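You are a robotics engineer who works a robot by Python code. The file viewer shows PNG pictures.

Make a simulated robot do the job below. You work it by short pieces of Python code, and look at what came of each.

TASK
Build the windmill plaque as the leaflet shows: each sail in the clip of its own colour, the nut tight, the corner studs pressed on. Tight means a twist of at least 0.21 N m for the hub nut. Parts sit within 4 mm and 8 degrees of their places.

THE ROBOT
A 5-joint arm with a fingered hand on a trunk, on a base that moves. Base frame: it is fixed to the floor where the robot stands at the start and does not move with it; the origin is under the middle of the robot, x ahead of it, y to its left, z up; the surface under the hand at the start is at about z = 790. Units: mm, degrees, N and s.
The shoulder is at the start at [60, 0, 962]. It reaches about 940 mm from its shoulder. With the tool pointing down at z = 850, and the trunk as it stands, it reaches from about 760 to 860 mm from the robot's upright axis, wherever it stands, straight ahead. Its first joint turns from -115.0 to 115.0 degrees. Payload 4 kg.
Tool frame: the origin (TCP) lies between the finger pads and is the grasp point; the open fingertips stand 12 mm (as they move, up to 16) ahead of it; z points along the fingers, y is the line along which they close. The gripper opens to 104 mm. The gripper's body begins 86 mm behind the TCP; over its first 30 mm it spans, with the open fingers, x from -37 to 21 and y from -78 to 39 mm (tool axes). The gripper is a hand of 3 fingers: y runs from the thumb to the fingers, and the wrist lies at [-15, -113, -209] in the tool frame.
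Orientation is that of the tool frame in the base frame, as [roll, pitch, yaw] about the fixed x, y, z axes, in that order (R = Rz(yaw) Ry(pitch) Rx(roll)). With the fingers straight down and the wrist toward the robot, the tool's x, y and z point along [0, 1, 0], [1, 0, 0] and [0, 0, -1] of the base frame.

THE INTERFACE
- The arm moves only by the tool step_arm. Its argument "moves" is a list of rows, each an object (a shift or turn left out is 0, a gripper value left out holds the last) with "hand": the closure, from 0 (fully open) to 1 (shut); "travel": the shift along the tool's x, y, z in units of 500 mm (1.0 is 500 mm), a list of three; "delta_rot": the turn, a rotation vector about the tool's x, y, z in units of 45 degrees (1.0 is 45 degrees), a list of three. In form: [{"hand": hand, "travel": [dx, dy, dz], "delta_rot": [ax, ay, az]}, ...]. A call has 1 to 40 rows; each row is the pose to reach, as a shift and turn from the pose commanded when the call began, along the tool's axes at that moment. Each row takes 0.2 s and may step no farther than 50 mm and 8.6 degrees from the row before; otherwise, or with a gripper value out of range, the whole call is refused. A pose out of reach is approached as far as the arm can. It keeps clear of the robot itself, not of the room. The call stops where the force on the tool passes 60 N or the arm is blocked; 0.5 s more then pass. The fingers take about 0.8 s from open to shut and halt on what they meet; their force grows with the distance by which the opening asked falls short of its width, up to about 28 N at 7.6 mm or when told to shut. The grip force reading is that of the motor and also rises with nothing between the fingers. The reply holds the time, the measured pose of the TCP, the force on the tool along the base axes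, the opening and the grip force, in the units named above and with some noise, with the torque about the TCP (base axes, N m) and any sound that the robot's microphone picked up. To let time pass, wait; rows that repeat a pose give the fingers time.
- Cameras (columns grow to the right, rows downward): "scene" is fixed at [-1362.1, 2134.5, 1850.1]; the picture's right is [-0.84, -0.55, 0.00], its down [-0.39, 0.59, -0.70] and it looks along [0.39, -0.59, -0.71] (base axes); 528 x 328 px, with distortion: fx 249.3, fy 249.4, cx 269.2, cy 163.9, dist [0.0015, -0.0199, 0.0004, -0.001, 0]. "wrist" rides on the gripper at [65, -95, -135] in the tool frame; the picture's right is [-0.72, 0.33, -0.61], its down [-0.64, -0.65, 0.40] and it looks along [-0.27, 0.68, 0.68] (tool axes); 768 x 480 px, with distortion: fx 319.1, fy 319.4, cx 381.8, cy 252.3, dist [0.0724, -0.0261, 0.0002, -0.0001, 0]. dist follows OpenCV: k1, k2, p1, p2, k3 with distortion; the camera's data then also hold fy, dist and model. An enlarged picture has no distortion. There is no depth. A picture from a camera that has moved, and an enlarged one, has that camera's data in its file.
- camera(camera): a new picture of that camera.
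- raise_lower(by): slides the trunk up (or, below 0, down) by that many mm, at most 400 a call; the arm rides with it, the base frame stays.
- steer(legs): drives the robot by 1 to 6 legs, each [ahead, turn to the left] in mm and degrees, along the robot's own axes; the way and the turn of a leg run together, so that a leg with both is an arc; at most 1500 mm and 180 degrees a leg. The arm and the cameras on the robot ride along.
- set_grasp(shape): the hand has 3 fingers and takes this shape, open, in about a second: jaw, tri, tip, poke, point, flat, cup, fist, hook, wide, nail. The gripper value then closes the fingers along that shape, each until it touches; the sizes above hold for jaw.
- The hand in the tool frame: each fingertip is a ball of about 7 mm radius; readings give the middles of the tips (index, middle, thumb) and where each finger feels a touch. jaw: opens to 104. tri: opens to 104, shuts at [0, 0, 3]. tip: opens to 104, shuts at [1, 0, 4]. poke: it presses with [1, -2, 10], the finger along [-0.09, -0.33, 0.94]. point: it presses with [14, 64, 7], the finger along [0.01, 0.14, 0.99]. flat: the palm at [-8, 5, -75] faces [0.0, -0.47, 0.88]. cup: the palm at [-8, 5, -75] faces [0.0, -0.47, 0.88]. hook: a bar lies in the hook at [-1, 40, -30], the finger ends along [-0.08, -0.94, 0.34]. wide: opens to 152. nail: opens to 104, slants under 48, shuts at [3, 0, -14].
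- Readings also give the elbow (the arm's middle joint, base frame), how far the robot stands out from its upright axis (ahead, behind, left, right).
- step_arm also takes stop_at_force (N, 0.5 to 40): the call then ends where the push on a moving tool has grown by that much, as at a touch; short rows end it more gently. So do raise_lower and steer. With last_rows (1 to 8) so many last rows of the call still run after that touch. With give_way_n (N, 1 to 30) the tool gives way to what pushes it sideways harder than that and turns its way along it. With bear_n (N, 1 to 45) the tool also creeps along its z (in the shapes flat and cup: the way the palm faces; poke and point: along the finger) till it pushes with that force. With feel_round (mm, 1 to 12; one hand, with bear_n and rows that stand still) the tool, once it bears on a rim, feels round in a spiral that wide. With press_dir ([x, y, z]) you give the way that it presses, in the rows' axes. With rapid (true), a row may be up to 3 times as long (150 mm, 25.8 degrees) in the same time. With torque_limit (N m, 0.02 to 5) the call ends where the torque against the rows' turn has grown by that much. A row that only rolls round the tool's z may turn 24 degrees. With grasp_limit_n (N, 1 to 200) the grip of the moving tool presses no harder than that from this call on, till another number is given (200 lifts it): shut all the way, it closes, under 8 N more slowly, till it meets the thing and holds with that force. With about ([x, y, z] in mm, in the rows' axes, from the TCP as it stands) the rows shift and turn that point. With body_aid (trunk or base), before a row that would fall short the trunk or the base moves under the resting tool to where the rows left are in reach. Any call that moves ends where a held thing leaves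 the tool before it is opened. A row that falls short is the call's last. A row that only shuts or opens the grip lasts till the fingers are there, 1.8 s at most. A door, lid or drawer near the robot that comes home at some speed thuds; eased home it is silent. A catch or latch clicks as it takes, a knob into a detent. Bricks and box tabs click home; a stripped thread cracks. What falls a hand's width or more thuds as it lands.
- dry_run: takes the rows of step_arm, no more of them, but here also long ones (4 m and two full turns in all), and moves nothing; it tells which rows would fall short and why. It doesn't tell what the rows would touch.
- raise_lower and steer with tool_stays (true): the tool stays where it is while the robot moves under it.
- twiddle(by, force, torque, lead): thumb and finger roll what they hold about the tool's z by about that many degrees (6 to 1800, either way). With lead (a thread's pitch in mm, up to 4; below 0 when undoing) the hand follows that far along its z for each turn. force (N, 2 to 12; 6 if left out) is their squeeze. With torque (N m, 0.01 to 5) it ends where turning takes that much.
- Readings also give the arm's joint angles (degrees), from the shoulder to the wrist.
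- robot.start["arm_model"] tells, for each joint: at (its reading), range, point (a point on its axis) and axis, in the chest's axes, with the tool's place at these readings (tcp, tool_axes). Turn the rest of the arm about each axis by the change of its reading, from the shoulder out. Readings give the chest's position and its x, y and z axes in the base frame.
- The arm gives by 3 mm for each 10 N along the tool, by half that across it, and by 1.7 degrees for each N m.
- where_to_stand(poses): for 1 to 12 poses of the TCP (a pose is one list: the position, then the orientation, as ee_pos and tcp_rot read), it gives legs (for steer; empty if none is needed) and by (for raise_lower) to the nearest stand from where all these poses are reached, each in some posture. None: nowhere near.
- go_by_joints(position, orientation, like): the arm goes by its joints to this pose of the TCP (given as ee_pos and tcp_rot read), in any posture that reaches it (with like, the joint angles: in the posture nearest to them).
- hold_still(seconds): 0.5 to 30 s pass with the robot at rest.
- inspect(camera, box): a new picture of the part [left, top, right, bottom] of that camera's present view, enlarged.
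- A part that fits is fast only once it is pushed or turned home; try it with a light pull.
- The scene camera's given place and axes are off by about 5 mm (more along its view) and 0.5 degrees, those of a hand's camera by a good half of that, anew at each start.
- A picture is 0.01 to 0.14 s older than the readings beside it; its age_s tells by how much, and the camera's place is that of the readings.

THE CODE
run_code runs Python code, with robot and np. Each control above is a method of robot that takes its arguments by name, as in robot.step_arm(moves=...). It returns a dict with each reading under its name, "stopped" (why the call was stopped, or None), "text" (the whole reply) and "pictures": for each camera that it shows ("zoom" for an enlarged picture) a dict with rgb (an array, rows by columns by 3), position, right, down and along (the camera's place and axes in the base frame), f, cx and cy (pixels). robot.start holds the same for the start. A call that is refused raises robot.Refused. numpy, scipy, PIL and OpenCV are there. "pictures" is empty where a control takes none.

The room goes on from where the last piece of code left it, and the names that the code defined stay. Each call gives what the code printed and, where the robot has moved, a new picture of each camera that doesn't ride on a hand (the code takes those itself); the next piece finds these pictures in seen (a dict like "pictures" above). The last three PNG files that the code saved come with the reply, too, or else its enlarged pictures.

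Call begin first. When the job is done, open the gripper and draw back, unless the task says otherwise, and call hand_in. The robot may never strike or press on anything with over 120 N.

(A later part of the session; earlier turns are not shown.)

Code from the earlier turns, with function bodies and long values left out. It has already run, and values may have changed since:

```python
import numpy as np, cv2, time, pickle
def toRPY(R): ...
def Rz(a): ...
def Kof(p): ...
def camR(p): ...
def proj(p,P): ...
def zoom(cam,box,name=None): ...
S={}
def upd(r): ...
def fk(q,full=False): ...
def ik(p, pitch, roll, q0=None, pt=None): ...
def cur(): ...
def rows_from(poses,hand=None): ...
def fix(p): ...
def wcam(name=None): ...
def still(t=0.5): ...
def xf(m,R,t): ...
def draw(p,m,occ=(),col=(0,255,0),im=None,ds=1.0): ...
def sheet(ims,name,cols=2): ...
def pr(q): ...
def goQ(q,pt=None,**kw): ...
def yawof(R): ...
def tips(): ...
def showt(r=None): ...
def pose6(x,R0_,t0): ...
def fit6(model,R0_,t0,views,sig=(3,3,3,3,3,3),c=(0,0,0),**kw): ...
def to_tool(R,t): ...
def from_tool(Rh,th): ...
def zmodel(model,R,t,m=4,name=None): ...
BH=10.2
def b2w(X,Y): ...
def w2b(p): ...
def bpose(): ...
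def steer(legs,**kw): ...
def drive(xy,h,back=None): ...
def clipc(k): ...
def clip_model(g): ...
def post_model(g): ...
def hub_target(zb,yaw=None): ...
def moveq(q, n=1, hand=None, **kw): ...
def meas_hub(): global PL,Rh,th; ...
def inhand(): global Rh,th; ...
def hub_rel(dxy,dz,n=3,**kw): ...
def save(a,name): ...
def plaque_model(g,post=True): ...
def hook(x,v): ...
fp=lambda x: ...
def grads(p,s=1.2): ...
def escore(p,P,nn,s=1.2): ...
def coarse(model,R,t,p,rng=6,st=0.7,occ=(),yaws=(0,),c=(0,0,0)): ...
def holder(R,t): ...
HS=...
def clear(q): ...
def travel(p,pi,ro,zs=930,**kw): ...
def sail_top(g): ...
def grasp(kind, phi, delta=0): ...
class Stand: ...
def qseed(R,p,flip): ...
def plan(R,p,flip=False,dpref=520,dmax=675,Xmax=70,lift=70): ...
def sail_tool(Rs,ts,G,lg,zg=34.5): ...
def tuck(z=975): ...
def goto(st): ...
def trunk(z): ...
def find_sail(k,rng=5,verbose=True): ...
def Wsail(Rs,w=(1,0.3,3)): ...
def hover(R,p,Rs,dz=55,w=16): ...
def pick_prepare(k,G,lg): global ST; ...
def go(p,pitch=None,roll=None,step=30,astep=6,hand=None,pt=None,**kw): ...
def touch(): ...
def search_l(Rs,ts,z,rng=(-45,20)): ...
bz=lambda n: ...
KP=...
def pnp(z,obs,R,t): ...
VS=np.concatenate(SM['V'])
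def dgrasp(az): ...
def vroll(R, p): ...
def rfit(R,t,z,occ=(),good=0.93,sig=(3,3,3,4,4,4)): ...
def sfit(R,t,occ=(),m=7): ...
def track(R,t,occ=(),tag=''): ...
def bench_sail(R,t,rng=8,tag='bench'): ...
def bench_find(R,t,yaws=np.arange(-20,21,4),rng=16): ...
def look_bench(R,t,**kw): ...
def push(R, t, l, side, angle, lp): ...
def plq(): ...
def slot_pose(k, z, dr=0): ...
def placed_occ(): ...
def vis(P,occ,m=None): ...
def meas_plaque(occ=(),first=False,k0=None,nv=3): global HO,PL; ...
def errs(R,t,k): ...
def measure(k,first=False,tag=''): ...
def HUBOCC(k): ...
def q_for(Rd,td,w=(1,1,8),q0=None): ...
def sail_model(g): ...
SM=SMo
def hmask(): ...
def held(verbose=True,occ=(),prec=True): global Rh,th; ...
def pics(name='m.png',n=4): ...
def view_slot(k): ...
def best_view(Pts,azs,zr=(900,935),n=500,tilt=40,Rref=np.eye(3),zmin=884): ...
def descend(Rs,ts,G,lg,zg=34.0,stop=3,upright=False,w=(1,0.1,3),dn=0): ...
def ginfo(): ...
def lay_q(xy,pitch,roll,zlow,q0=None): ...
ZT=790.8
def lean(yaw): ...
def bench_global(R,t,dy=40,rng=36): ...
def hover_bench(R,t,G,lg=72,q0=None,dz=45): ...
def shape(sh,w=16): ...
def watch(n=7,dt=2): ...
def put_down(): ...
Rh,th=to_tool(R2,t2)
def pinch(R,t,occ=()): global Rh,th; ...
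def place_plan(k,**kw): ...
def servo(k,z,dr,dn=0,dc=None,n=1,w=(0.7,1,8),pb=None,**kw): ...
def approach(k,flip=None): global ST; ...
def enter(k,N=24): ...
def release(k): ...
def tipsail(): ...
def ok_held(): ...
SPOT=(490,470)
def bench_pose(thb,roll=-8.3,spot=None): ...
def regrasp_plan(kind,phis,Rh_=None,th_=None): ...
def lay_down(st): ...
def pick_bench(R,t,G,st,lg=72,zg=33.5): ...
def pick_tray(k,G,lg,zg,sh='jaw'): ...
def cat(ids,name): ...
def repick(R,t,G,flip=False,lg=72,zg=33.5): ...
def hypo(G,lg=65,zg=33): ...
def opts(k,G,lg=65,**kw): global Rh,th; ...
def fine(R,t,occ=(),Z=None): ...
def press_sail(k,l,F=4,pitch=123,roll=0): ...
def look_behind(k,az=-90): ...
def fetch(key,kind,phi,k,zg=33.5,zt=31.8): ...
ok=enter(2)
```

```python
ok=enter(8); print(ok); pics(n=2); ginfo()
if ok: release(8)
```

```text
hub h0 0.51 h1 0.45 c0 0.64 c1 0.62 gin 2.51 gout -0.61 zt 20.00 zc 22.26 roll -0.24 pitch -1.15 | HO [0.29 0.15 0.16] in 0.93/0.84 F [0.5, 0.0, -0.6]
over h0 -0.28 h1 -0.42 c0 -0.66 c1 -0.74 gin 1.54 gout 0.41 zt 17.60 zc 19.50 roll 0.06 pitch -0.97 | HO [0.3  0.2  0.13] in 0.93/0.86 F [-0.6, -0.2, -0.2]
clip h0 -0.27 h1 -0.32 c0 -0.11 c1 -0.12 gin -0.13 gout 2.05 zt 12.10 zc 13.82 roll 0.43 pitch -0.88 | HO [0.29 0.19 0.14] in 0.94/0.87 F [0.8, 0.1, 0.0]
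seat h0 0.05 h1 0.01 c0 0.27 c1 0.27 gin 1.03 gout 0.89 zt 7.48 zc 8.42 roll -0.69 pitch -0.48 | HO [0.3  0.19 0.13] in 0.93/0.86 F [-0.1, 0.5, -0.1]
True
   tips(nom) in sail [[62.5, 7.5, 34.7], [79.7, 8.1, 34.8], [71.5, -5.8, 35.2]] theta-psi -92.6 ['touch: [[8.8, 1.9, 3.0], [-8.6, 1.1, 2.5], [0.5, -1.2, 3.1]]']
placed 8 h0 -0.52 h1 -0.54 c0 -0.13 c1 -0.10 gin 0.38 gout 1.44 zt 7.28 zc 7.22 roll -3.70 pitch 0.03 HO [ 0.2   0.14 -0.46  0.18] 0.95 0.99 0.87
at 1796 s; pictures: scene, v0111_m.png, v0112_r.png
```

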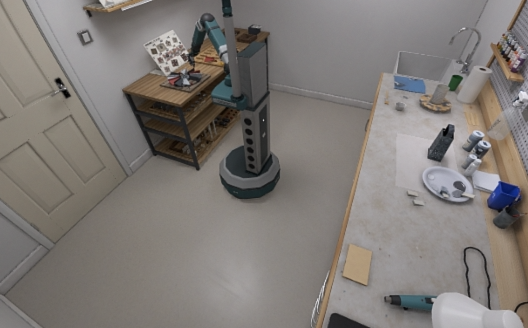

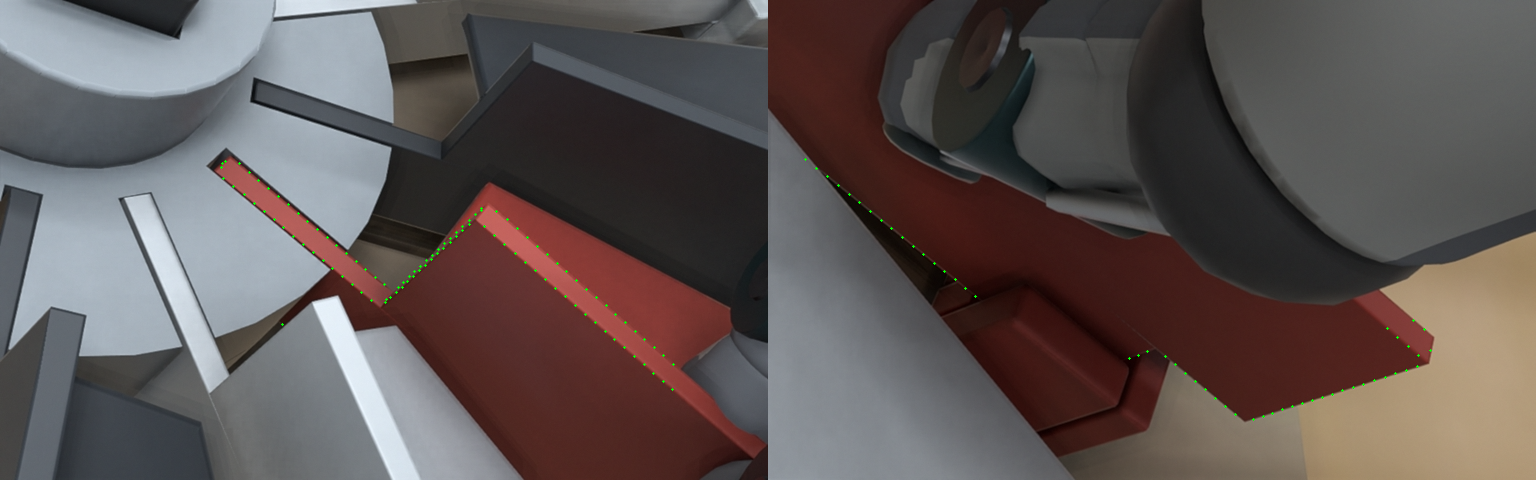

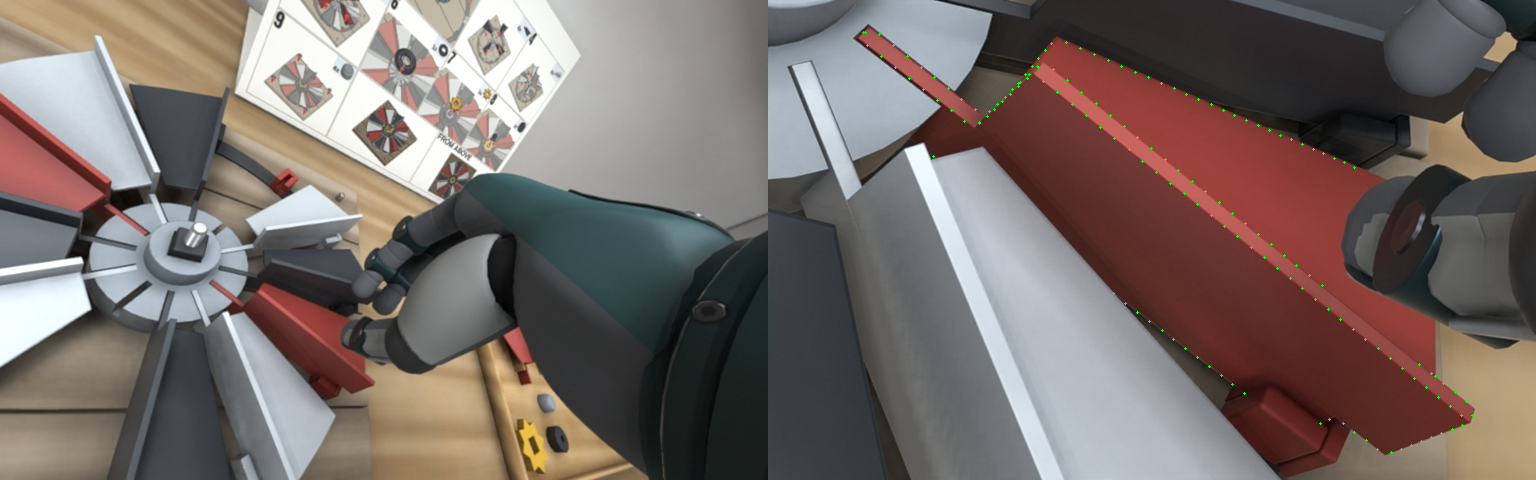

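```python
for nm,G in [('F11',grasp('F',11,-3)),('F13',grasp('F',13,-3))]: print(nm,opts(11,G,72))
for nm,G in [('T-5',grasp('T',-5)),('T-8',grasp('T',-8))]: print(nm,opts(5,G,72))
fetch('N0','F',13,11,zg=33.8)
```

```text
F11 [(Stand(b=[ 18. 113.] h=0.0 z=1110), 45, 670, [-45.0, 71.0, 44.0, 23.0, -19.0]), None]
F13 [(Stand(b=[ 19. 159.] h=0.0 z=1110), 43, 635, [-43.0, 63.0, 61.0, 14.0, -21.0]), None]
T-5 [(Stand(b=[ 20. 187.] h=0.0 z=1110), 55, 595, [-55.0, 55.0, 75.0, 13.0, -6.0]), None]
T-8 [(Stand(b=[ 18. 268.] h=0.0 z=1110), 51, 530, [-51.0, 46.0, 93.0, 3.0, -11.0]), None]
Stand(b=[ 20. 781.] h=0.0 z=1110) -48.26236147946122 [48.26 58.04 75.63 15.08 51.89]
base [-118.9   773.2     9.67] bench frame [ 19.9  782.04]
err [-0.    0.01 -0.  ]
N0 [454.17 367.69 796.33] [-2.27 -0.13 11.35] 0.95 0.028 220
down: tips [[72.8, -16.0, 29.3], [57.5, -14.7, 23.3], [66.3, 14.5, 36.7]] [ 0.01 -0.12  0.  ] False [-0.3, 0.1, -0.8] []
down moved [ 0.65  0.27 -2.34] rpy [-2.2   0.96 11.13] in 0.95 tips [[71.9, -16.2, 31.8], [56.8, -15.0, 25.5], [65.3, 14.3, 39.1]] w 14.5 0.0
pinched moved [ 0.17 -1.73  1.33] rpy [ 3.31  1.   11.15] in 0.96 tips [[71.3, -6.8, 35.2], [56.2, -7.3, 27.4], [64.5, 7.4, 36.3]] w 6.6 10.2
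['touch: [[5.8, 2.6, 4.4], [-11.8, 5.3, 3.6], [0.5, -0.4, 1.6]]']
   tips(nom) in sail [[71.1, -5.7, 35.2], [56.1, -4.5, 28.2], [65.0, 7.7, 36.8]] theta-psi 51.1 ['touch: [[5.8, 2.6, 4.4], [-11.8, 5.3, 3.6], [0.5, -0.4, 1.6]]']
None
held: shift [-0.41  2.52 -0.15] turn [11.25 -0.91  3.13] rpy [14.74 -0.26 14.1 ] in 0.95 w 6.0 10.3 F [1.0, 0.6, 0.2]
   tips(nom) in sail [[71.4, -5.4, 36.6], [56.3, -4.7, 29.6], [66.0, 8.3, 35.6]] theta-psi 62.7 ['touch: [[5.4, 2.4, 2.7], [-11.4, 4.6, 2.6], [0.6, 1.5, 2.5]]']
(np.float64(5.282305444479255), -120, 13, Stand(b=[ 18. 542.] h=0.0 z=1110), Stand(b=[ 19. 955.] h=0.0 z=1110), True, False)
base [-82.8 533.3  10.4] bench frame [ 12.95 539.53]
held: shift [0.8  1.15 1.49] turn [ 0.51 -3.52  1.47] rpy [15.18 -4.15 15.32] in 0.96 w 3.7 10.4 F [0.0, -0.3, -1.1]
   tips(nom) in sail [[71.3, -6.6, 34.8], [55.9, -5.6, 28.8], [66.3, 7.3, 34.0]] theta-psi 67.9 ['touch: [[6.6, 4.2, 3.2], [-11.4, 4.0, 4.4], [-0.8, 0.0, 3.1]]']
lay [   5.     59.23   80.31   87.75 -149.05] (np.float64(813.5337265245603), np.float64(183.91520538499776))
held: shift [ 0.72 -0.95 -1.5 ] turn [ 2.12  2.44 -3.13] rpy [  -3.17    1.99 -108.18] in 0.99 w 3.5 9.8 F [-0.1, -0.6, 0.4]
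bench [404.62 616.55 790.92] [507.4  535.15] [  -8.39    0.74 -108.87] 0.99
Stand(b=[ 18. 920.] h=0.0 z=1110) -48.3449535952318 [ 48.34  47.27  96.37   5.68 -24.28]
base [-150.1   908.2     9.47] bench frame [ 13.1  920.43]
hover err [0.   0.24 0.  ]
bench [405.33 617.52 790.74] [508.28 535.98] [  -8.38    0.18 -108.35] 0.98
down: tips [[64.0, 13.3, 31.6], [81.6, 14.2, 35.8], [73.0, -15.7, 33.9]] [0.   0.64 0.  ] False [0.5, 0.2, -0.3] []
down moved [ 0.   -0.54 -0.68] rpy [  -8.53    0.02 -108.48] in 0.95 tips [[64.0, 13.8, 32.3], [81.6, 14.8, 36.5], [73.1, -15.2, 34.5]] w 16.9 0.0
pinched moved [ 0.39 -0.61 -0.04] rpy [  -8.49    0.08 -107.65] in 0.98 tips [[64.4, 6.4, 35.4], [80.3, 7.3, 38.4], [70.9, -7.8, 36.5]] w 3.7 9.6
['touch: [[10.9, 3.9, 7.6], [-8.3, 1.9, 2.9], [0.8, -0.9, 2.4]]']
held: shift [-0.04 -0.91 -0.34] turn [-4.29 -0.35 -0.68] rpy [ -12.89   -0.4  -108.18] in 0.97 w 3.3 10.0 F [-0.6, 0.2, 0.1]
   tips(nom) in sail [[63.9, 7.3, 35.1], [80.8, 7.0, 38.8], [71.9, -6.4, 37.3]] theta-psi -76.1 ['touch: [[8.6, 2.3, 2.8], [-9.0, 2.2, 2.8], [0.7, -0.9, 1.9]]']
held: shift [-0.06 -0.27  0.27] turn [-0.61  0.22  0.06] rpy [ -13.42   -0.21 -108.06] in 0.96 w 3.3 10.1 F [0.6, 0.9, -0.1]
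   tips(nom) in sail [[63.9, 7.4, 34.9], [80.8, 7.1, 38.7], [71.9, -6.4, 37.0]] theta-psi -75.9 ['touch: [[8.1, 2.1, 3.4], [-9.7, 2.2, 2.2], [1.3, -1.2, 1.4]]']
[(Stand(b=[ 17. 124.] h=0.0 z=1110), 45, np.int64(655), array([-45.,  68.,  52.,  17., -19.])), None]
at 1880 s; pictures: scene, v0113_p.png
```

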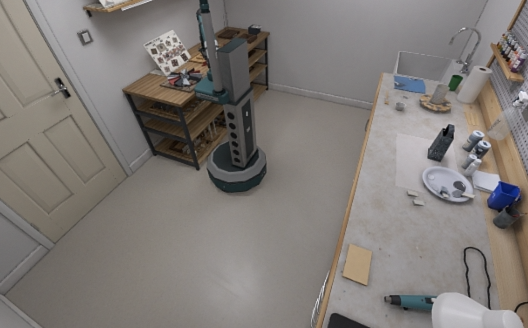

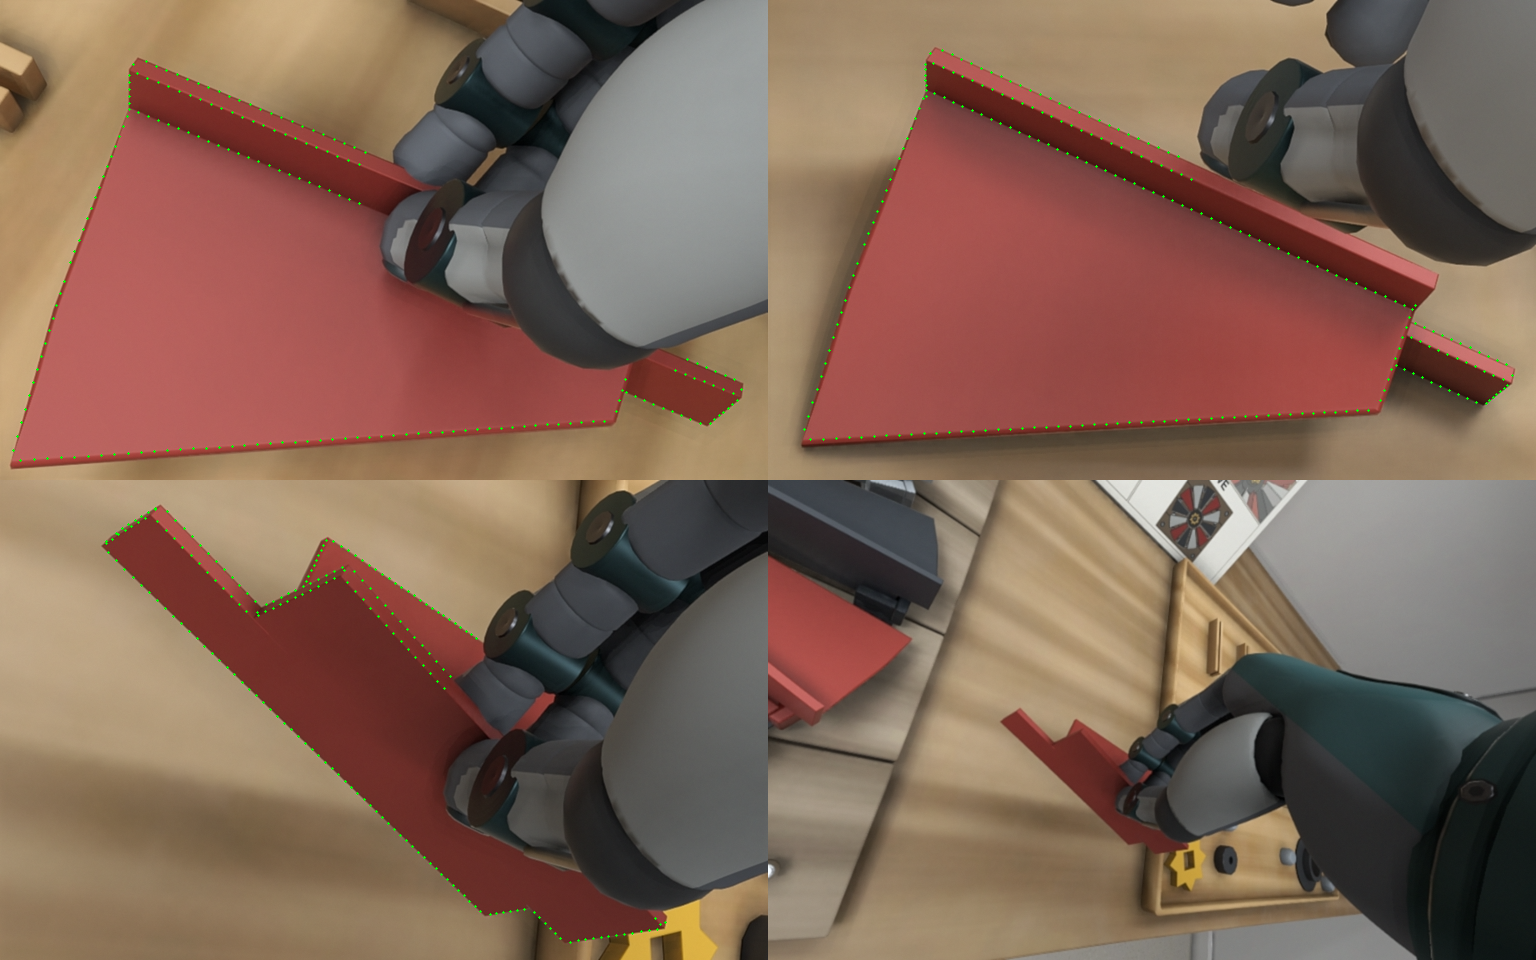

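```python
print(opts(11,grasp('T',24),74),opts(11,grasp('T',26),74))
OP=regrasp_plan('T',[25])
for o in OP[:6]: print(round(o[0],1),o[1:3],o[3],round(o[3].psi),o[3].q.round(),o[4],round(o[4].psi),o[4].q.round(),o[5:])
qL,e=lay_q(b2w(*SPOT),0,-7,ZT+3.5); print(qL,S['q']); P=fk(qL)[0]; a,b=pr(qL); go(P+[0,0,20],a,b); held(prec=False)
qL,e=lay_q(b2w(*SPOT),0,-7,ZT+3.5); goQ(qL,step=8); R,t,im=put_down()
for fl in (False,True):
    Rg,p=sail_tool(R,t,grasp('T',25),74); st=plan(Rg,p,fl,lift=60,Xmax=20,dpref=480); print(st,st and (st.psi,st.q))
sheet([wcam(),im],'p.png')
```

```text
[(Stand(b=[ 551. 1421.] h=0.0 z=1110), -91, 590, [91.0, 57.0, 76.0, 3.0, 38.0]), None] [(Stand(b=[ 587. 1424.] h=-88.7 z=1110), -89, 530, [-0.0, 50.0, 92.0, -7.0, 40.0]), None]
4.6 (-120, 25) Stand(b=[ -4. 895.] h=0.0 z=1110) -46 [ 46.  45. 104.  -8. -20.] Stand(b=[ 17. 532.] h=0.0 z=1110) -4 [   4.   62.   78.   91. -147.] (False, True)
4.7 (78, 25) Stand(b=[ 16. 699.] h=0.0 z=1110) -28 [ 28.  60.  72.  86. 160.] Stand(b=[-183.  288.] h=0.0 z=1110) 14 [-14.  51. 102. -24.  33.] (True, False)
5.0 (-114, 25) Stand(b=[-46. 847.] h=0.0 z=1110) -40 [ 40.  45. 104.  -8. -20.] Stand(b=[ 18. 488.] h=0.0 z=1110) 2 [  -2.   61.   79.   91. -147.] (False, True)
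5.0 (-126, 25) Stand(b=[ 18. 969.] h=0.0 z=1110) -52 [ 52.  49.  95.  -3. -20.] Stand(b=[ 16. 576.] h=0.0 z=1110) -10 [  10.   63.   75.   93. -147.] (False, True)
5.3 (84, 25) Stand(b=[ 18. 645.] h=0.0 z=1110) -22 [ 22.  56.  80.  82. 160.] Stand(b=[-160.  225.] h=0.0 z=1110) 20 [-20.  51. 102. -24.  33.] (True, False)
5.6 (-108, 25) Stand(b=[-83. 795.] h=0.0 z=1110) -34 [ 34.  45. 104.  -8. -20.] Stand(b=[ 18. 445.] h=0.0 z=1110) 8 [  -8.   61.   79.   91. -147.] (False, True)
[ 47.52  45.57 101.11  -3.43 -20.59] [ 47.1  39.7  96.9  12.7 -24.5]
held: shift [-0.17  0.1  -0.22] turn [-0.47 -0.1  -0.79] rpy [  -7.59   -0.11 -112.68] in 0.95 w 3.1 10.0 F [0.3, 0.0, -0.2]
bench [409.66 617.19 789.94] [512.48 534.89] [  -8.53    0.16 -112.96] 0.97
None None
Stand(b=[ 20. 556.] h=0.0 z=1110) (np.float64(-7.607891188033449), array([   7.6 ,   61.8 ,   77.8 ,   91.54, -147.75]))
at 1887 s; pictures: scene, v0114_p.png
```

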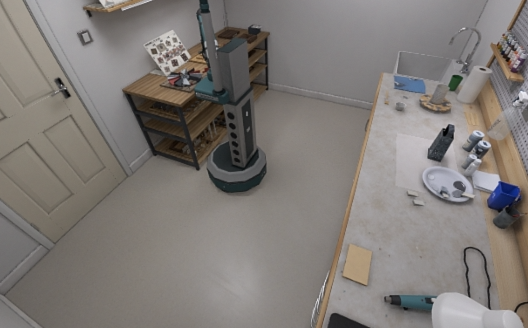

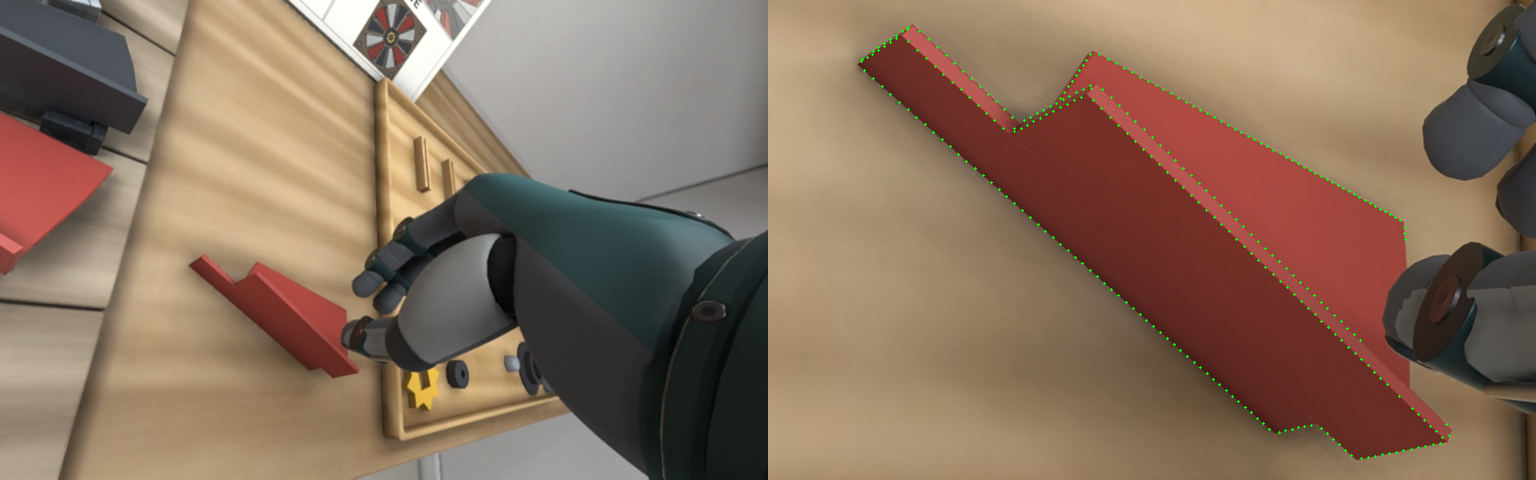

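```python
im2=repick(R,t,grasp('T',25,4),True,lg=74,zg=32.3); ginfo()
watch(2,2); ginfo()
print([(s,round(s.psi),s.d,s.q.round()) if s else None for s in place_plan(11)])
sheet([im2,wcam()],'p.png')
```

```text
Stand(b=[ 18. 546.] h=0.0 z=1110) -6.095961459884705 [   6.09   59.31   81.25   86.99 -145.41]
base [-77.4  540.7   10.55] bench frame [ 19.57 545.86]
hover err [ 0.   -0.01  0.  ]
bench [410.53 616.84 790.01] [513.27 534.39] [  -8.52   -0.76 -112.53] 0.94
down: tips [[82.1, -15.8, 35.4], [66.3, -15.2, 28.5], [73.9, 15.2, 34.9]] [-0.01  1.22 -0.  ] False [-0.2, -0.7, -0.3] []
down moved [-0.26  0.16 -0.28] rpy [  -8.66   -0.71 -112.38] in 0.94 tips [[82.3, -16.1, 35.6], [66.6, -15.4, 28.8], [74.1, 15.0, 35.2]] w 15.7 0.0
pinched moved [ 1.12  0.82 -0.79] rpy [  -3.87    0.58 -114.34] in 0.98 tips [[82.4, -6.4, 38.7], [66.3, -6.1, 31.0], [73.1, 7.0, 36.2]] w 0.1 9.8
['touch: [[9.2, 1.4, 3.8], [-7.9, 0.8, 4.4], [0.2, -2.6, 4.7]]']
held: shift [ 0.15 -0.01 -0.19] turn [ 0.32 -0.27  0.45] rpy [  -3.54    0.35 -113.87] in 0.98 w 0.1 10.2 F [0.1, 0.6, -0.6]
   tips(nom) in sail [[80.9, -7.1, 38.9], [65.2, -7.5, 31.8], [72.3, 6.2, 36.6]] theta-psi 60.1 ['touch: [[8.9, 1.3, 4.4], [-7.7, 1.2, 4.2], [0.9, -2.1, 3.7]]']
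held: shift [-0.44  0.51  0.77] turn [-0.28 -0.8   0.38] rpy [  -3.87   -0.38 -113.38] in 0.97 w 0.1 10.4 F [-0.1, -0.4, -0.7]
   tips(nom) in sail [[81.6, -7.8, 37.9], [65.7, -8.1, 31.0], [73.0, 5.6, 35.7]] theta-psi 61.1 ['touch: [[8.5, 1.3, 3.4], [-8.2, 1.3, 3.8], [-0.1, -2.1, 4.8]]']
   [-0.81 -0.98  0.41] 0.93 0.1 9.5 [[9.2, 6.4, 3.8], [-8.1, 6.0, 4.1], [0.6, -6.8, 2.4]]
   [-0.93 -1.69  0.28] 0.94 0.1 9.9 [[8.0, 5.7, 3.3], [-8.1, 6.0, 4.1], [0.6, -6.8, 2.4]]
   tips(nom) in sail [[82.1, -8.9, 36.2], [66.1, -9.0, 29.7], [73.6, 4.5, 34.5]] theta-psi 62.5 ['touch: [[8.5, 1.9, 4.1], [-8.2, 1.6, 3.9], [0.1, -1.5, 2.9]]']
[(Stand(b=[ 561. 1421.] h=0.0 z=1110), -91, np.int64(595), array([91., 58., 74.,  5., 36.])), None]
at 1918 s; pictures: scene, v0115_p.png
```

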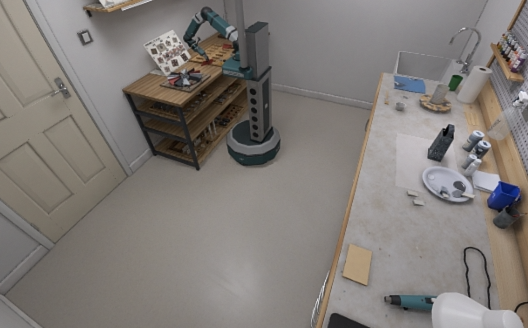

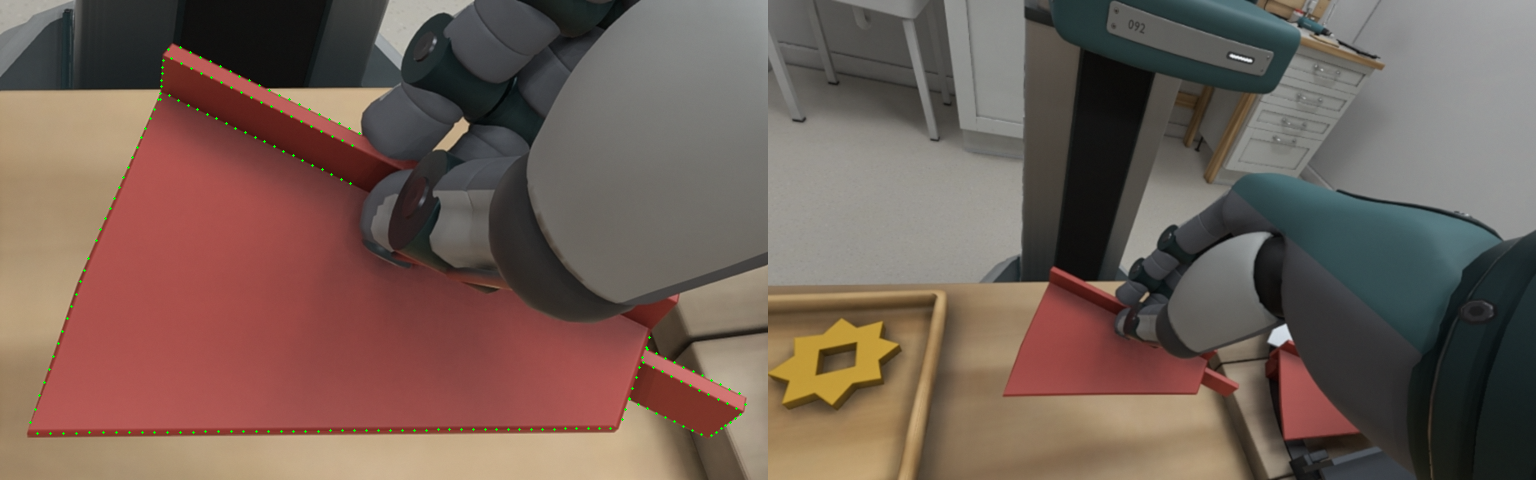

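```python
P,_=cur(); go([P[0],P[1],940]); go([P[0],P[1],960],140,36,step=45,astep=8); held(); ginfo(); ok_held()
approach(11,0); pics(); ginfo(); print(clear(S['q']))
```

```text
held: shift [ 0.15 -0.38 -1.17] turn [1.34 0.97 0.19] rpy [ 3.4   1.34 56.88] in 0.93 w 0.1 10.1 F [-0.4, -0.4, 0.7]
   tips(nom) in sail [[81.7, -8.2, 37.8], [65.7, -8.4, 31.1], [73.2, 5.2, 35.6]] theta-psi 62.4 ['touch: [[8.7, 1.1, 3.8], [-7.7, 0.7, 3.8], [-0.3, -2.1, 4.0]]']
Stand(b=[ 561. 1422.] h=0.0 z=1110) -91.3 [91.31 57.24 75.88  2.49 36.72]
base [-246.8  1407.3     9.21] bench frame [   6.31 1428.76]
STEER STOP stopped in leg 1: the robot was blocked (the scanner: something stands in an arm's way); the commanded pose is now the measured one
held: shift [-3.03  9.56 -0.82] turn [ 0.58 -0.01  5.13] rpy [ 4.4   0.97 61.25] in 0.23 w 0.1 9.7 F [-2.2, -1.2, 0.3]
Traceback (most recent call last):
  File "code162", line 2, in <module>
    approach(11,0); pics(); ginfo(); print(clear(S['q']))
    ~~~~~~~~^^^^^^
RuntimeError: grip doubtful 0.23 [[ 83.05 -19.26  38.81]
 [ 67.15 -18.07  32.09]
 [ 75.81  -5.14  36.51]]
at 1949 s; pictures: scene, 2869_zoom.png, 2870_zoom.png, 2871_zoom.png
```

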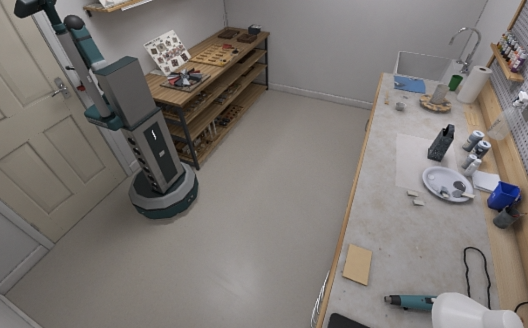

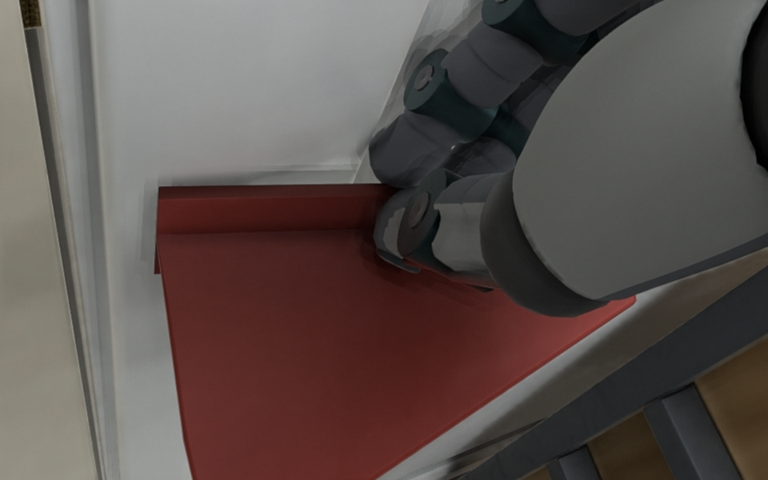

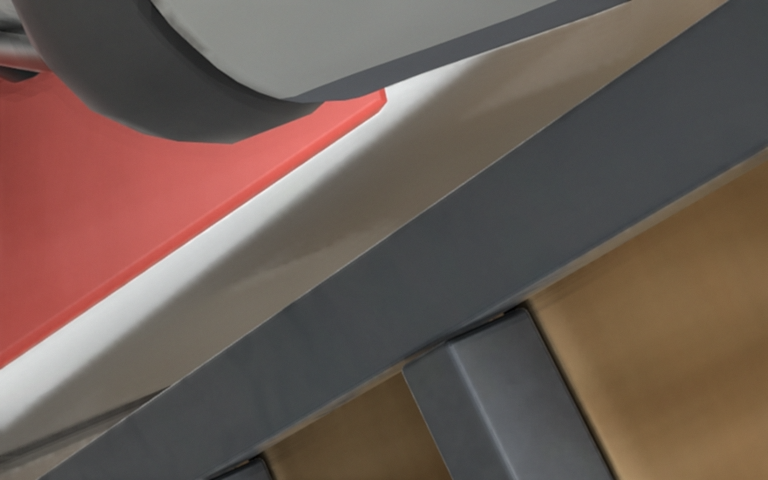

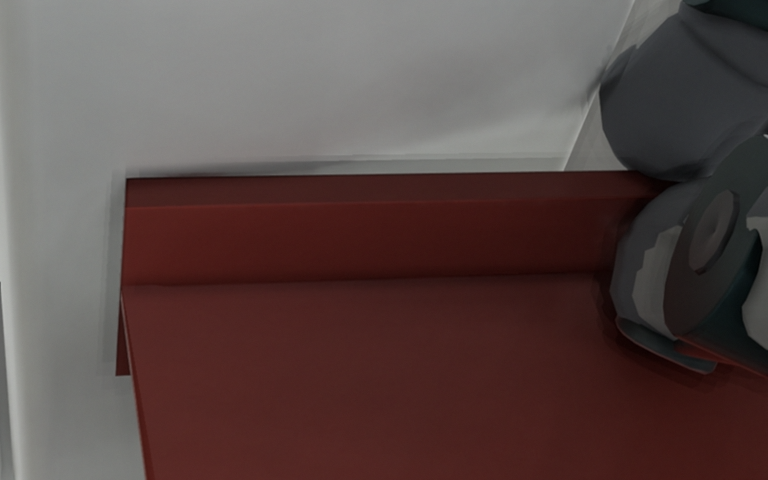

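```python
showt(); print(w2b(bpose()),w2b(cur()[0]))
w0=wcam()
steer([[-25,0]],stop_at_force=8); still(); showt()
sheet([w0,wcam()],'p.png')
```

```text
t 1949.0 pos [737.6, 1481.1, 974.9] rot [-177.1, -22.1, 55.1] F [-2.2, -1.2, 0.3] T [-0.01, 0.0, 0.12] w 0.1 gf 9.7 q [15.2, 9.8, 135.6, -5.3, 36.0] base [212.3, 1485.6, 9.7] chestz 1109.9 STOP: stopped in leg 1: the robot was blocked (the scanner: something stands in an arm's way); the commanded pose is now the measured one
    touch: [[3.5, -1.6, 3.3], [-10.2, 4.2, 5.1], [-0.8, -4.4, 4.6]] | stops so far: 1 | stopped in leg 1: the robot was blocked (the scanner: something stands in an arm's way); the commanded pose is now the measured one
    tips [[7.8, 4.2, 3.9], [-7.8, 9.0, 4.9], [-2.2, -7.8, 2.7]]
[ 474.34 1423.3 ] [ 988.2  1327.14]
t 1950.8 pos [713.0, 1478.0, 976.1] rot [-177.0, -22.2, 55.1] F [-0.9, 0.9, -0.1] T [0.01, -0.01, 0.05] w 0.1 gf 6.8 q [15.1, 9.7, 135.6, -5.3, 36.2] base [189.9, 1482.3, 9.3] chestz 1111.3 STOP: None
    mean force: [-1.23, -0.07, 0.64] | touch: [[9.0, 2.0, 6.4], [-8.8, 1.0, 2.3], [1.2, -1.6, 6.4]] | stops so far: 1
    tips [[8.4, 5.4, 4.3], [-7.8, 5.1, 4.2], [3.2, -6.4, 3.9]]
at 1951 s; pictures: scene, v0116_p.png
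```

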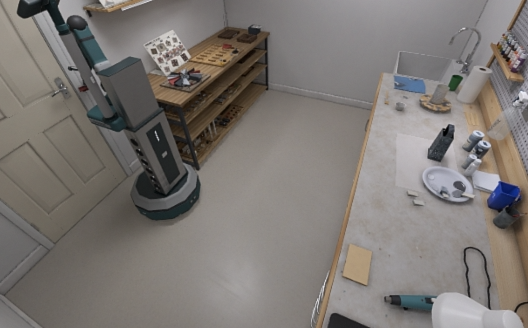

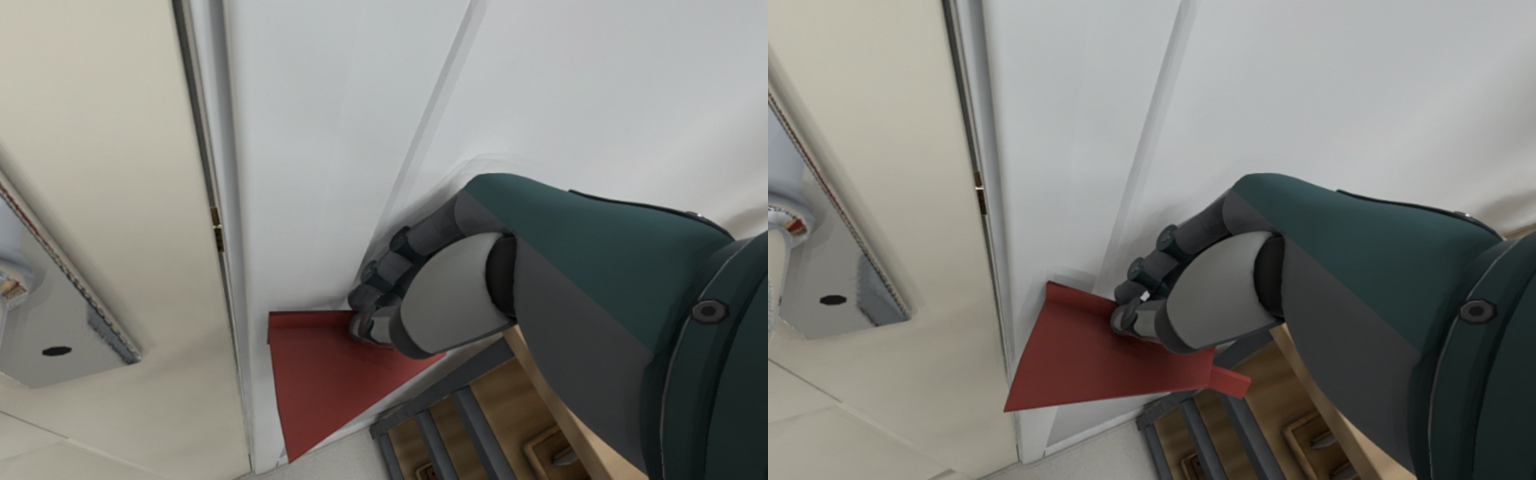

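```python
steer([[-40,0]],stop_at_force=8); showt()
Rh0=Rh.copy(); th0=th.copy()
G_=grasp('T',25,8); Rh,th=hypo(G_,74,35)
R,t,z=held(prec=False); ginfo()
sheet([wcam(),draw(z,xf(SM,R,t),ds=2)],'p.png')
```

```text
t 1952.9 pos [673.3, 1471.1, 975.0] rot [-177.1, -22.2, 55.0] F [0.3, 0.1, -0.3] T [0.02, -0.01, 0.04] w 0.1 gf 10.0 q [15.2, 9.8, 135.6, -5.3, 36.1] base [152.1, 1474.8, 9.5] chestz 1110.9 STOP: None
    touch: [-, [-4.4, 0.2, 4.2], [0.9, -0.7, 3.6]] | stops so far: 1
    tips [[8.6, 5.4, 3.0], [-8.7, 1.7, 2.8], [3.6, -2.8, 1.7]]
held: shift [10.94 -1.33  0.43] turn [-2.84 -4.99  9.48] rpy [-7.96 -1.12 66.29] in 0.21 w 0.1 10.0 F [0.3, 0.1, -0.3]
   tips(nom) in sail [[70.9, -8.4, 36.3], [55.0, -4.5, 30.7], [65.0, 6.4, 37.4]] theta-psi 69.8 ['touch: [-, [-4.4, 0.2, 4.2], [0.9, -0.7, 3.6]]']
at 1953 s; pictures: scene, v0117_p.png
```

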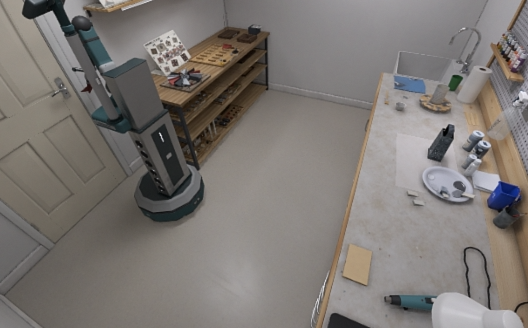

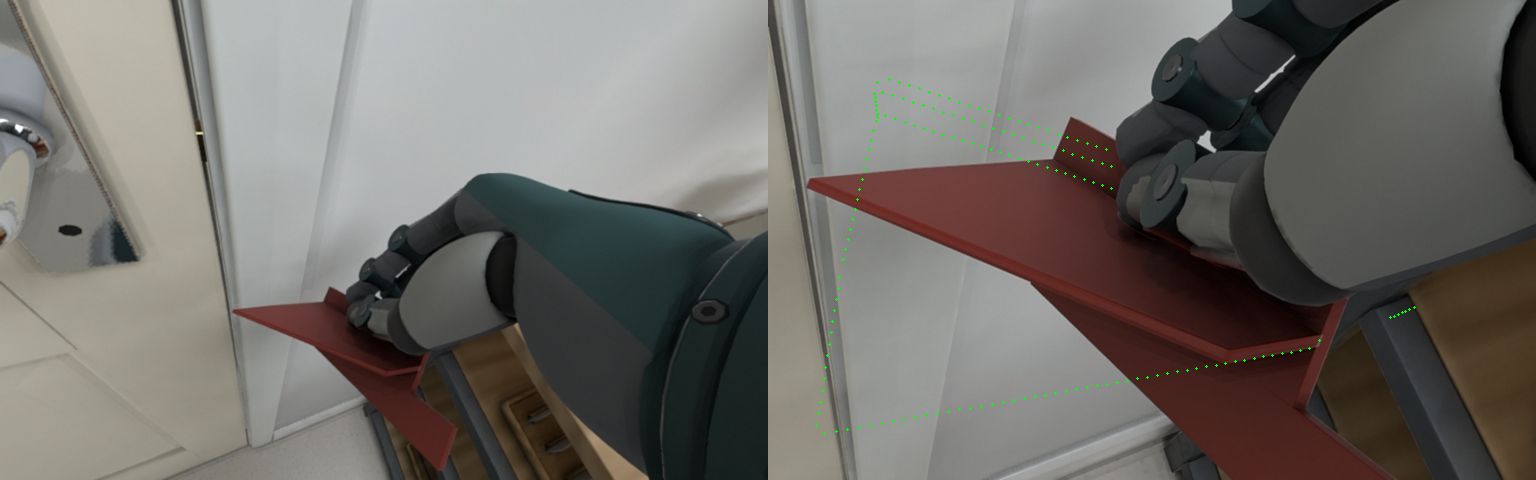

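```python
P0_,_=cur(); a,b=pr(S['q']); tg=np.r_[b2w(780,972),915]
u=np.linspace(0,1,15)[1:]; u=u*u*(3-2*u); q=S['q']; ps=[]
for s in u:
    q,ok=ik(P0_+(tg-P0_)*s,a,b,q); assert ok; ps.append(fk(q))
r=upd(robot.step_arm(moves=rows_from(ps))); showt()
w=wcam(); z=fix(zoom('wrist',[200,240,560,480]))
sheet([w,z],'p.png')
```

```text
t 1956.2 pos [596.9, 1094.6, 914.7] rot [-176.8, -22.1, 12.1] F [-0.1, 0.3, -0.2] T [0.02, -0.01, 0.0] w 0.1 gf 9.9 q [58.0, 28.5, 119.9, -8.1, 36.1] base [152.1, 1474.8, 9.5] chestz 1110.9 STOP: None
    touch: [-, [-5.7, 0.1, 2.8], [0.6, -0.6, 3.2]] | joints allow a turn about the tool's z of: [0.0, 0.0] | stops so far: 1
    tips [[7.8, 6.1, 4.6], [-8.7, 1.7, 2.8], [3.6, -2.8, 1.7]]
at 1956 s; pictures: scene, v0118_p.png
```

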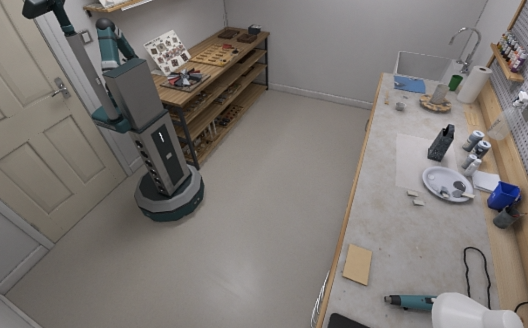

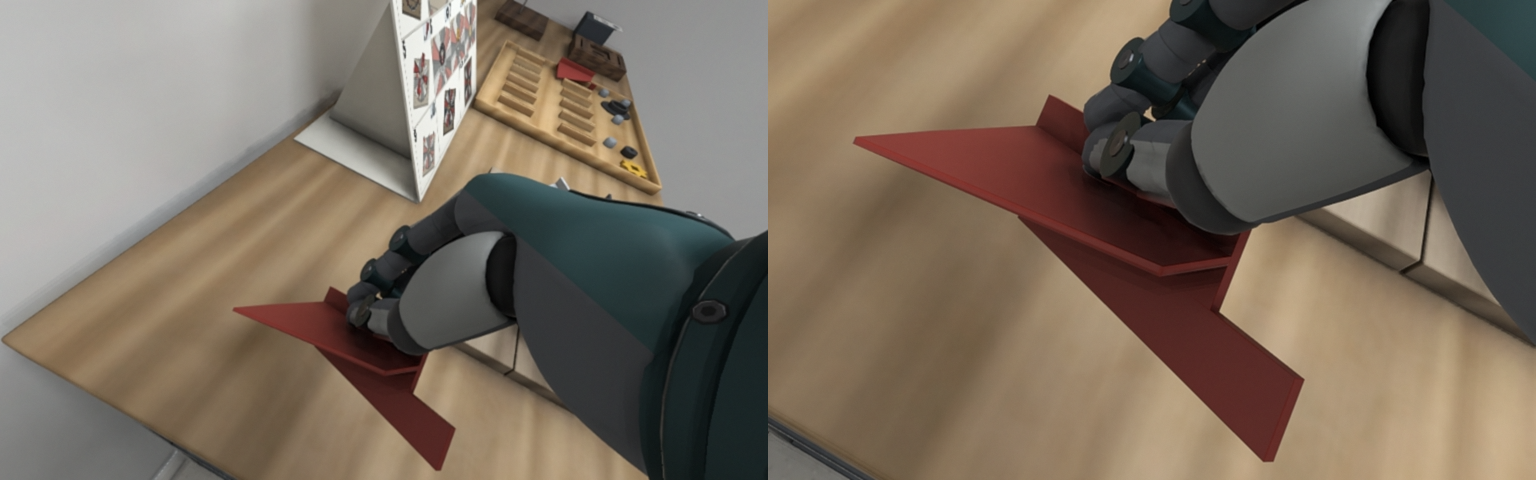

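```python
print(KP)
bl=SM['E'][24:28]; print(bl)
P3=np.array([[125.4,1.5,39],bl[1][1],bl[0][1],[24.5,1.5,15.5],[0,1.5,15.5],[0,1.5,0]],float)
uv=np.array([[282,96],[86,140],[395,272],[446,311],[531,380],[498,460]],float)
K_,d_=Kof(z); ok_,rv,tv=cv2.solvePnP(P3,uv,K_,np.zeros(5),flags=cv2.SOLVEPNP_SQPNP)
Rc=cv2.Rodrigues(rv)[0]; R=camR(z).T@Rc; t=camR(z).T@tv[:,0]+z['position']; print(proj(z,P3@R.T+t)-uv)
z['mask']=hmask(); R,t,i=rfit(R,t,z); Rh,th=to_tool(R,t); print(toRPY(R),t,i['in'],((tips()-t)@R).round(1),(VS@R.T+t)[:,2].min())
for q0 in (S['q'],[58,40,100,40,60],[58,40,100,-30,60]):
    qL,e=lay_q(b2w(800,965),0,-5,ZT+4,np.array(q0,float)); print(qL,e,pr(qL),clear(qL),toRPY(fk(qL)[1]@Rh))
sheet([draw(z,xf(SM,R,t),ds=2)],'p.png')
```

```text
{'A': (np.float64(113.65901822501436), np.float64(57.90199767938326), np.float64(10.540294435164853)), 'B': (np.float64(24.587343979261643), np.float64(18.897724210847116), np.float64(22.276073484912555)), 'RO': (np.float64(125.41492983541465), 1.5, np.float64(38.95822609462817)), 'WO': (np.float64(125.41492983541465), 1.5, np.float64(27.510778022394888)), 'Tt': (0, 1.5, np.float64(15.573002698601256)), 'Tb': (0, 1.5, 0), 'J': (np.float64(24.54624157337072), 1.5, np.float64(15.573002698601256)), 'RI': (np.float64(24.54624157337072), 1.5, np.float64(38.95822609462817)), 'ROr': (np.float64(125.41492983541465), -1.5, np.float64(38.95822609462817)), 'Ttr': (0, -1.5, np.float64(15.573002698601256)), 'Tbr': (0, -1.5, 0), 'RIr': (np.float64(24.54624157337072), -1.5, np.float64(38.95822609462817)), 'Jr': (np.float64(24.54624157337072), -1.5, np.float64(15.573002698601256)), 'Or': (np.float64(125.41492983541465), -1.5, np.float64(13.058632032755764)), 'Br': (np.float64(112.20265718140615), -1.5, 0)}
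[[[ 24.55   1.49  27.51]
  [ 24.59  18.9   22.28]]

 [[ 24.59  18.9   22.28]
  [113.66  57.9   10.54]]

 [[113.66  57.9   10.54]
  [120.55  30.17  18.88]]

 [[120.55  30.17  18.88]
  [125.24   1.49  27.51]]]
[[-0.93 -0.59]
 [ 1.35  0.83]
 [ 1.88 -3.16]
 [-1.78  0.56]
 [-1.09 -0.5 ]
 [ 0.86  3.19]]
[ 38.13  43.09 -23.79] [ 537.63 1142.79  939.58] 0.86 [[78.6  7.8 42.1]
 [70.3 -5.4 35. ]
 [70.8  7.8 35.5]] 860.7286416107199
[ 56.17  67.63 117.24 -98.42  11.7 ] [-0.  0. -0.  0.  0.] (np.float64(86.450217460958), np.float64(11.696407783033171)) (np.float64(795.4872435530638), 999) [ -5.    0.  -28.7]
[ 56.17  67.63 117.24 -98.42  11.7 ] [ 0.  0. -0. -0. -0.] (np.float64(86.45021746095794), np.float64(11.69640778303317)) (np.float64(795.4872429659794), 999) [ -5.   -0.  -28.7]
[ 56.17  67.63 117.24 -98.42  11.7 ] [-0.  0.  0.  0.  0.] (np.float64(86.45021746095802), np.float64(11.696407783033164)) (np.float64(795.4872437433964), 999) [ -5.    0.  -28.7]
at 1956 s; pictures: v0119_p.png
```

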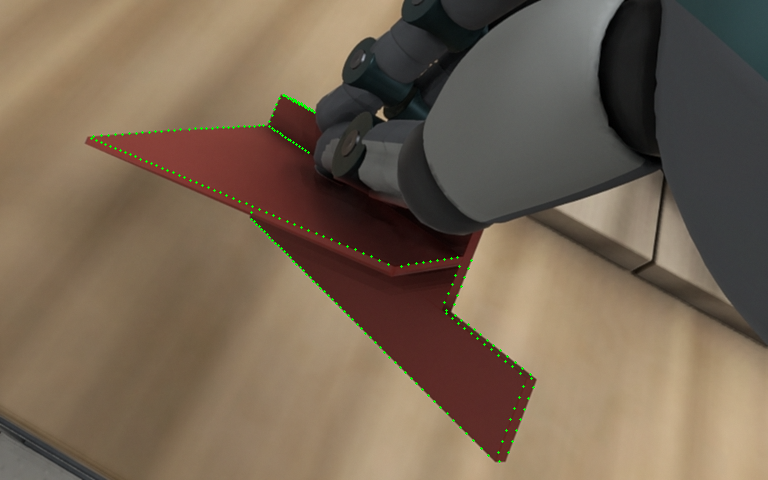

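```python
for sp in (0,8,15,22,30):
  for sr in (-5,5):
    qL,e=lay_q(b2w(800,965),sp,sr,ZT+2,S['q']); P,Rt=fk(qL)
    C=HS[:,:3]@Rt.T+P; low=C[:,2]-HS[:,3]; j=low.argmin(); Rs_=Rt@Rh; ts_=Rt@th+P; V=VS@Rs_.T+ts_
    drop=(Rs_@[70.5,0,35]+ts_)[2]-(ZT+35)
    print(sp,sr,qL.round(),np.round(pr(qL)),'hand low',low.min().round(),HS[j].round(),'after pivot',(low.min()-drop).round(),'drop',round(drop,1),'yaw',round(yawof(Rs_)-BH),'Y',(V@Rz(BH))[:,1].min().round(),(V@Rz(BH))[:,1].max().round())
print(HS.round())
```

```text
0 -5 [ 56.  68. 117. -99.  12.] [86. 12.] hand low 793.0 [  0. -45. -30.  16.] after pivot 791.0 drop 2.0 yaw -39 Y 915.0 996.0
0 5 [ 57.  66. 118. -95.  21.] [90. 21.] hand low 798.0 [  0. -45. -30.  16.] after pivot 796.0 drop 2.0 yaw -40 Y 911.0 996.0
8 -5 [ 56.  61. 120. -87.   9.] [94.  9.] hand low 806.0 [  0. -45. -30.  16.] after pivot 798.0 drop 7.5 yaw -39 Y 914.0 995.0
8 5 [ 57.  60. 120. -83.  19.] [97. 19.] hand low 810.0 [  0. -45. -30.  16.] after pivot 802.0 drop 7.5 yaw -39 Y 909.0 995.0
15 -5 [ 56.  56. 121. -77.   7.] [101.   7.] hand low 815.0 [  0. -20.   3.   9.] after pivot 804.0 drop 11.6 yaw -38 Y 912.0 993.0
15 5 [ 57.  55. 121. -72.  16.] [104.  16.] hand low 817.0 [  0. -20.   3.   9.] after pivot 806.0 drop 11.6 yaw -39 Y 907.0 994.0
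22 -5 [ 55.  52. 121. -65.   5.] [107.   5.] hand low 820.0 [  0. -20.   3.   9.] after pivot 805.0 drop 15.1 yaw -37 Y 912.0 990.0
22 5 [ 56.  50. 121. -61.  14.] [110.  14.] hand low 822.0 [  0. -20.   3.   9.] after pivot 807.0 drop 15.1 yaw -38 Y 907.0 991.0
30 -5 [ 55.  47. 120. -52.   2.] [115.   2.] hand low 825.0 [  0. -20.   3.   9.] after pivot 807.0 drop 18.2 yaw -36 Y 912.0 987.0
30 5 [ 56.  46. 119. -47.  11.] [118.  11.] hand low 827.0 [  0. -20.   3.   9.] after pivot 809.0 drop 18.2 yaw -36 Y 907.0 988.0
[[   0.  -20.    3.    9.]
 [   0.   20.    3.   16.]
 [   0.  -45.  -30.   16.]
 [   0.   38.  -35.   20.]
 [   0.   25.  -75.   24.]
 [  -5.  -20.  -90.   40.]
 [ -10.  -50. -130.   45.]
 [ -15. -113. -209.   50.]
 [  65.  -95. -135.   35.]]
at 1956 s; pictures: none, as the robot has not moved
```

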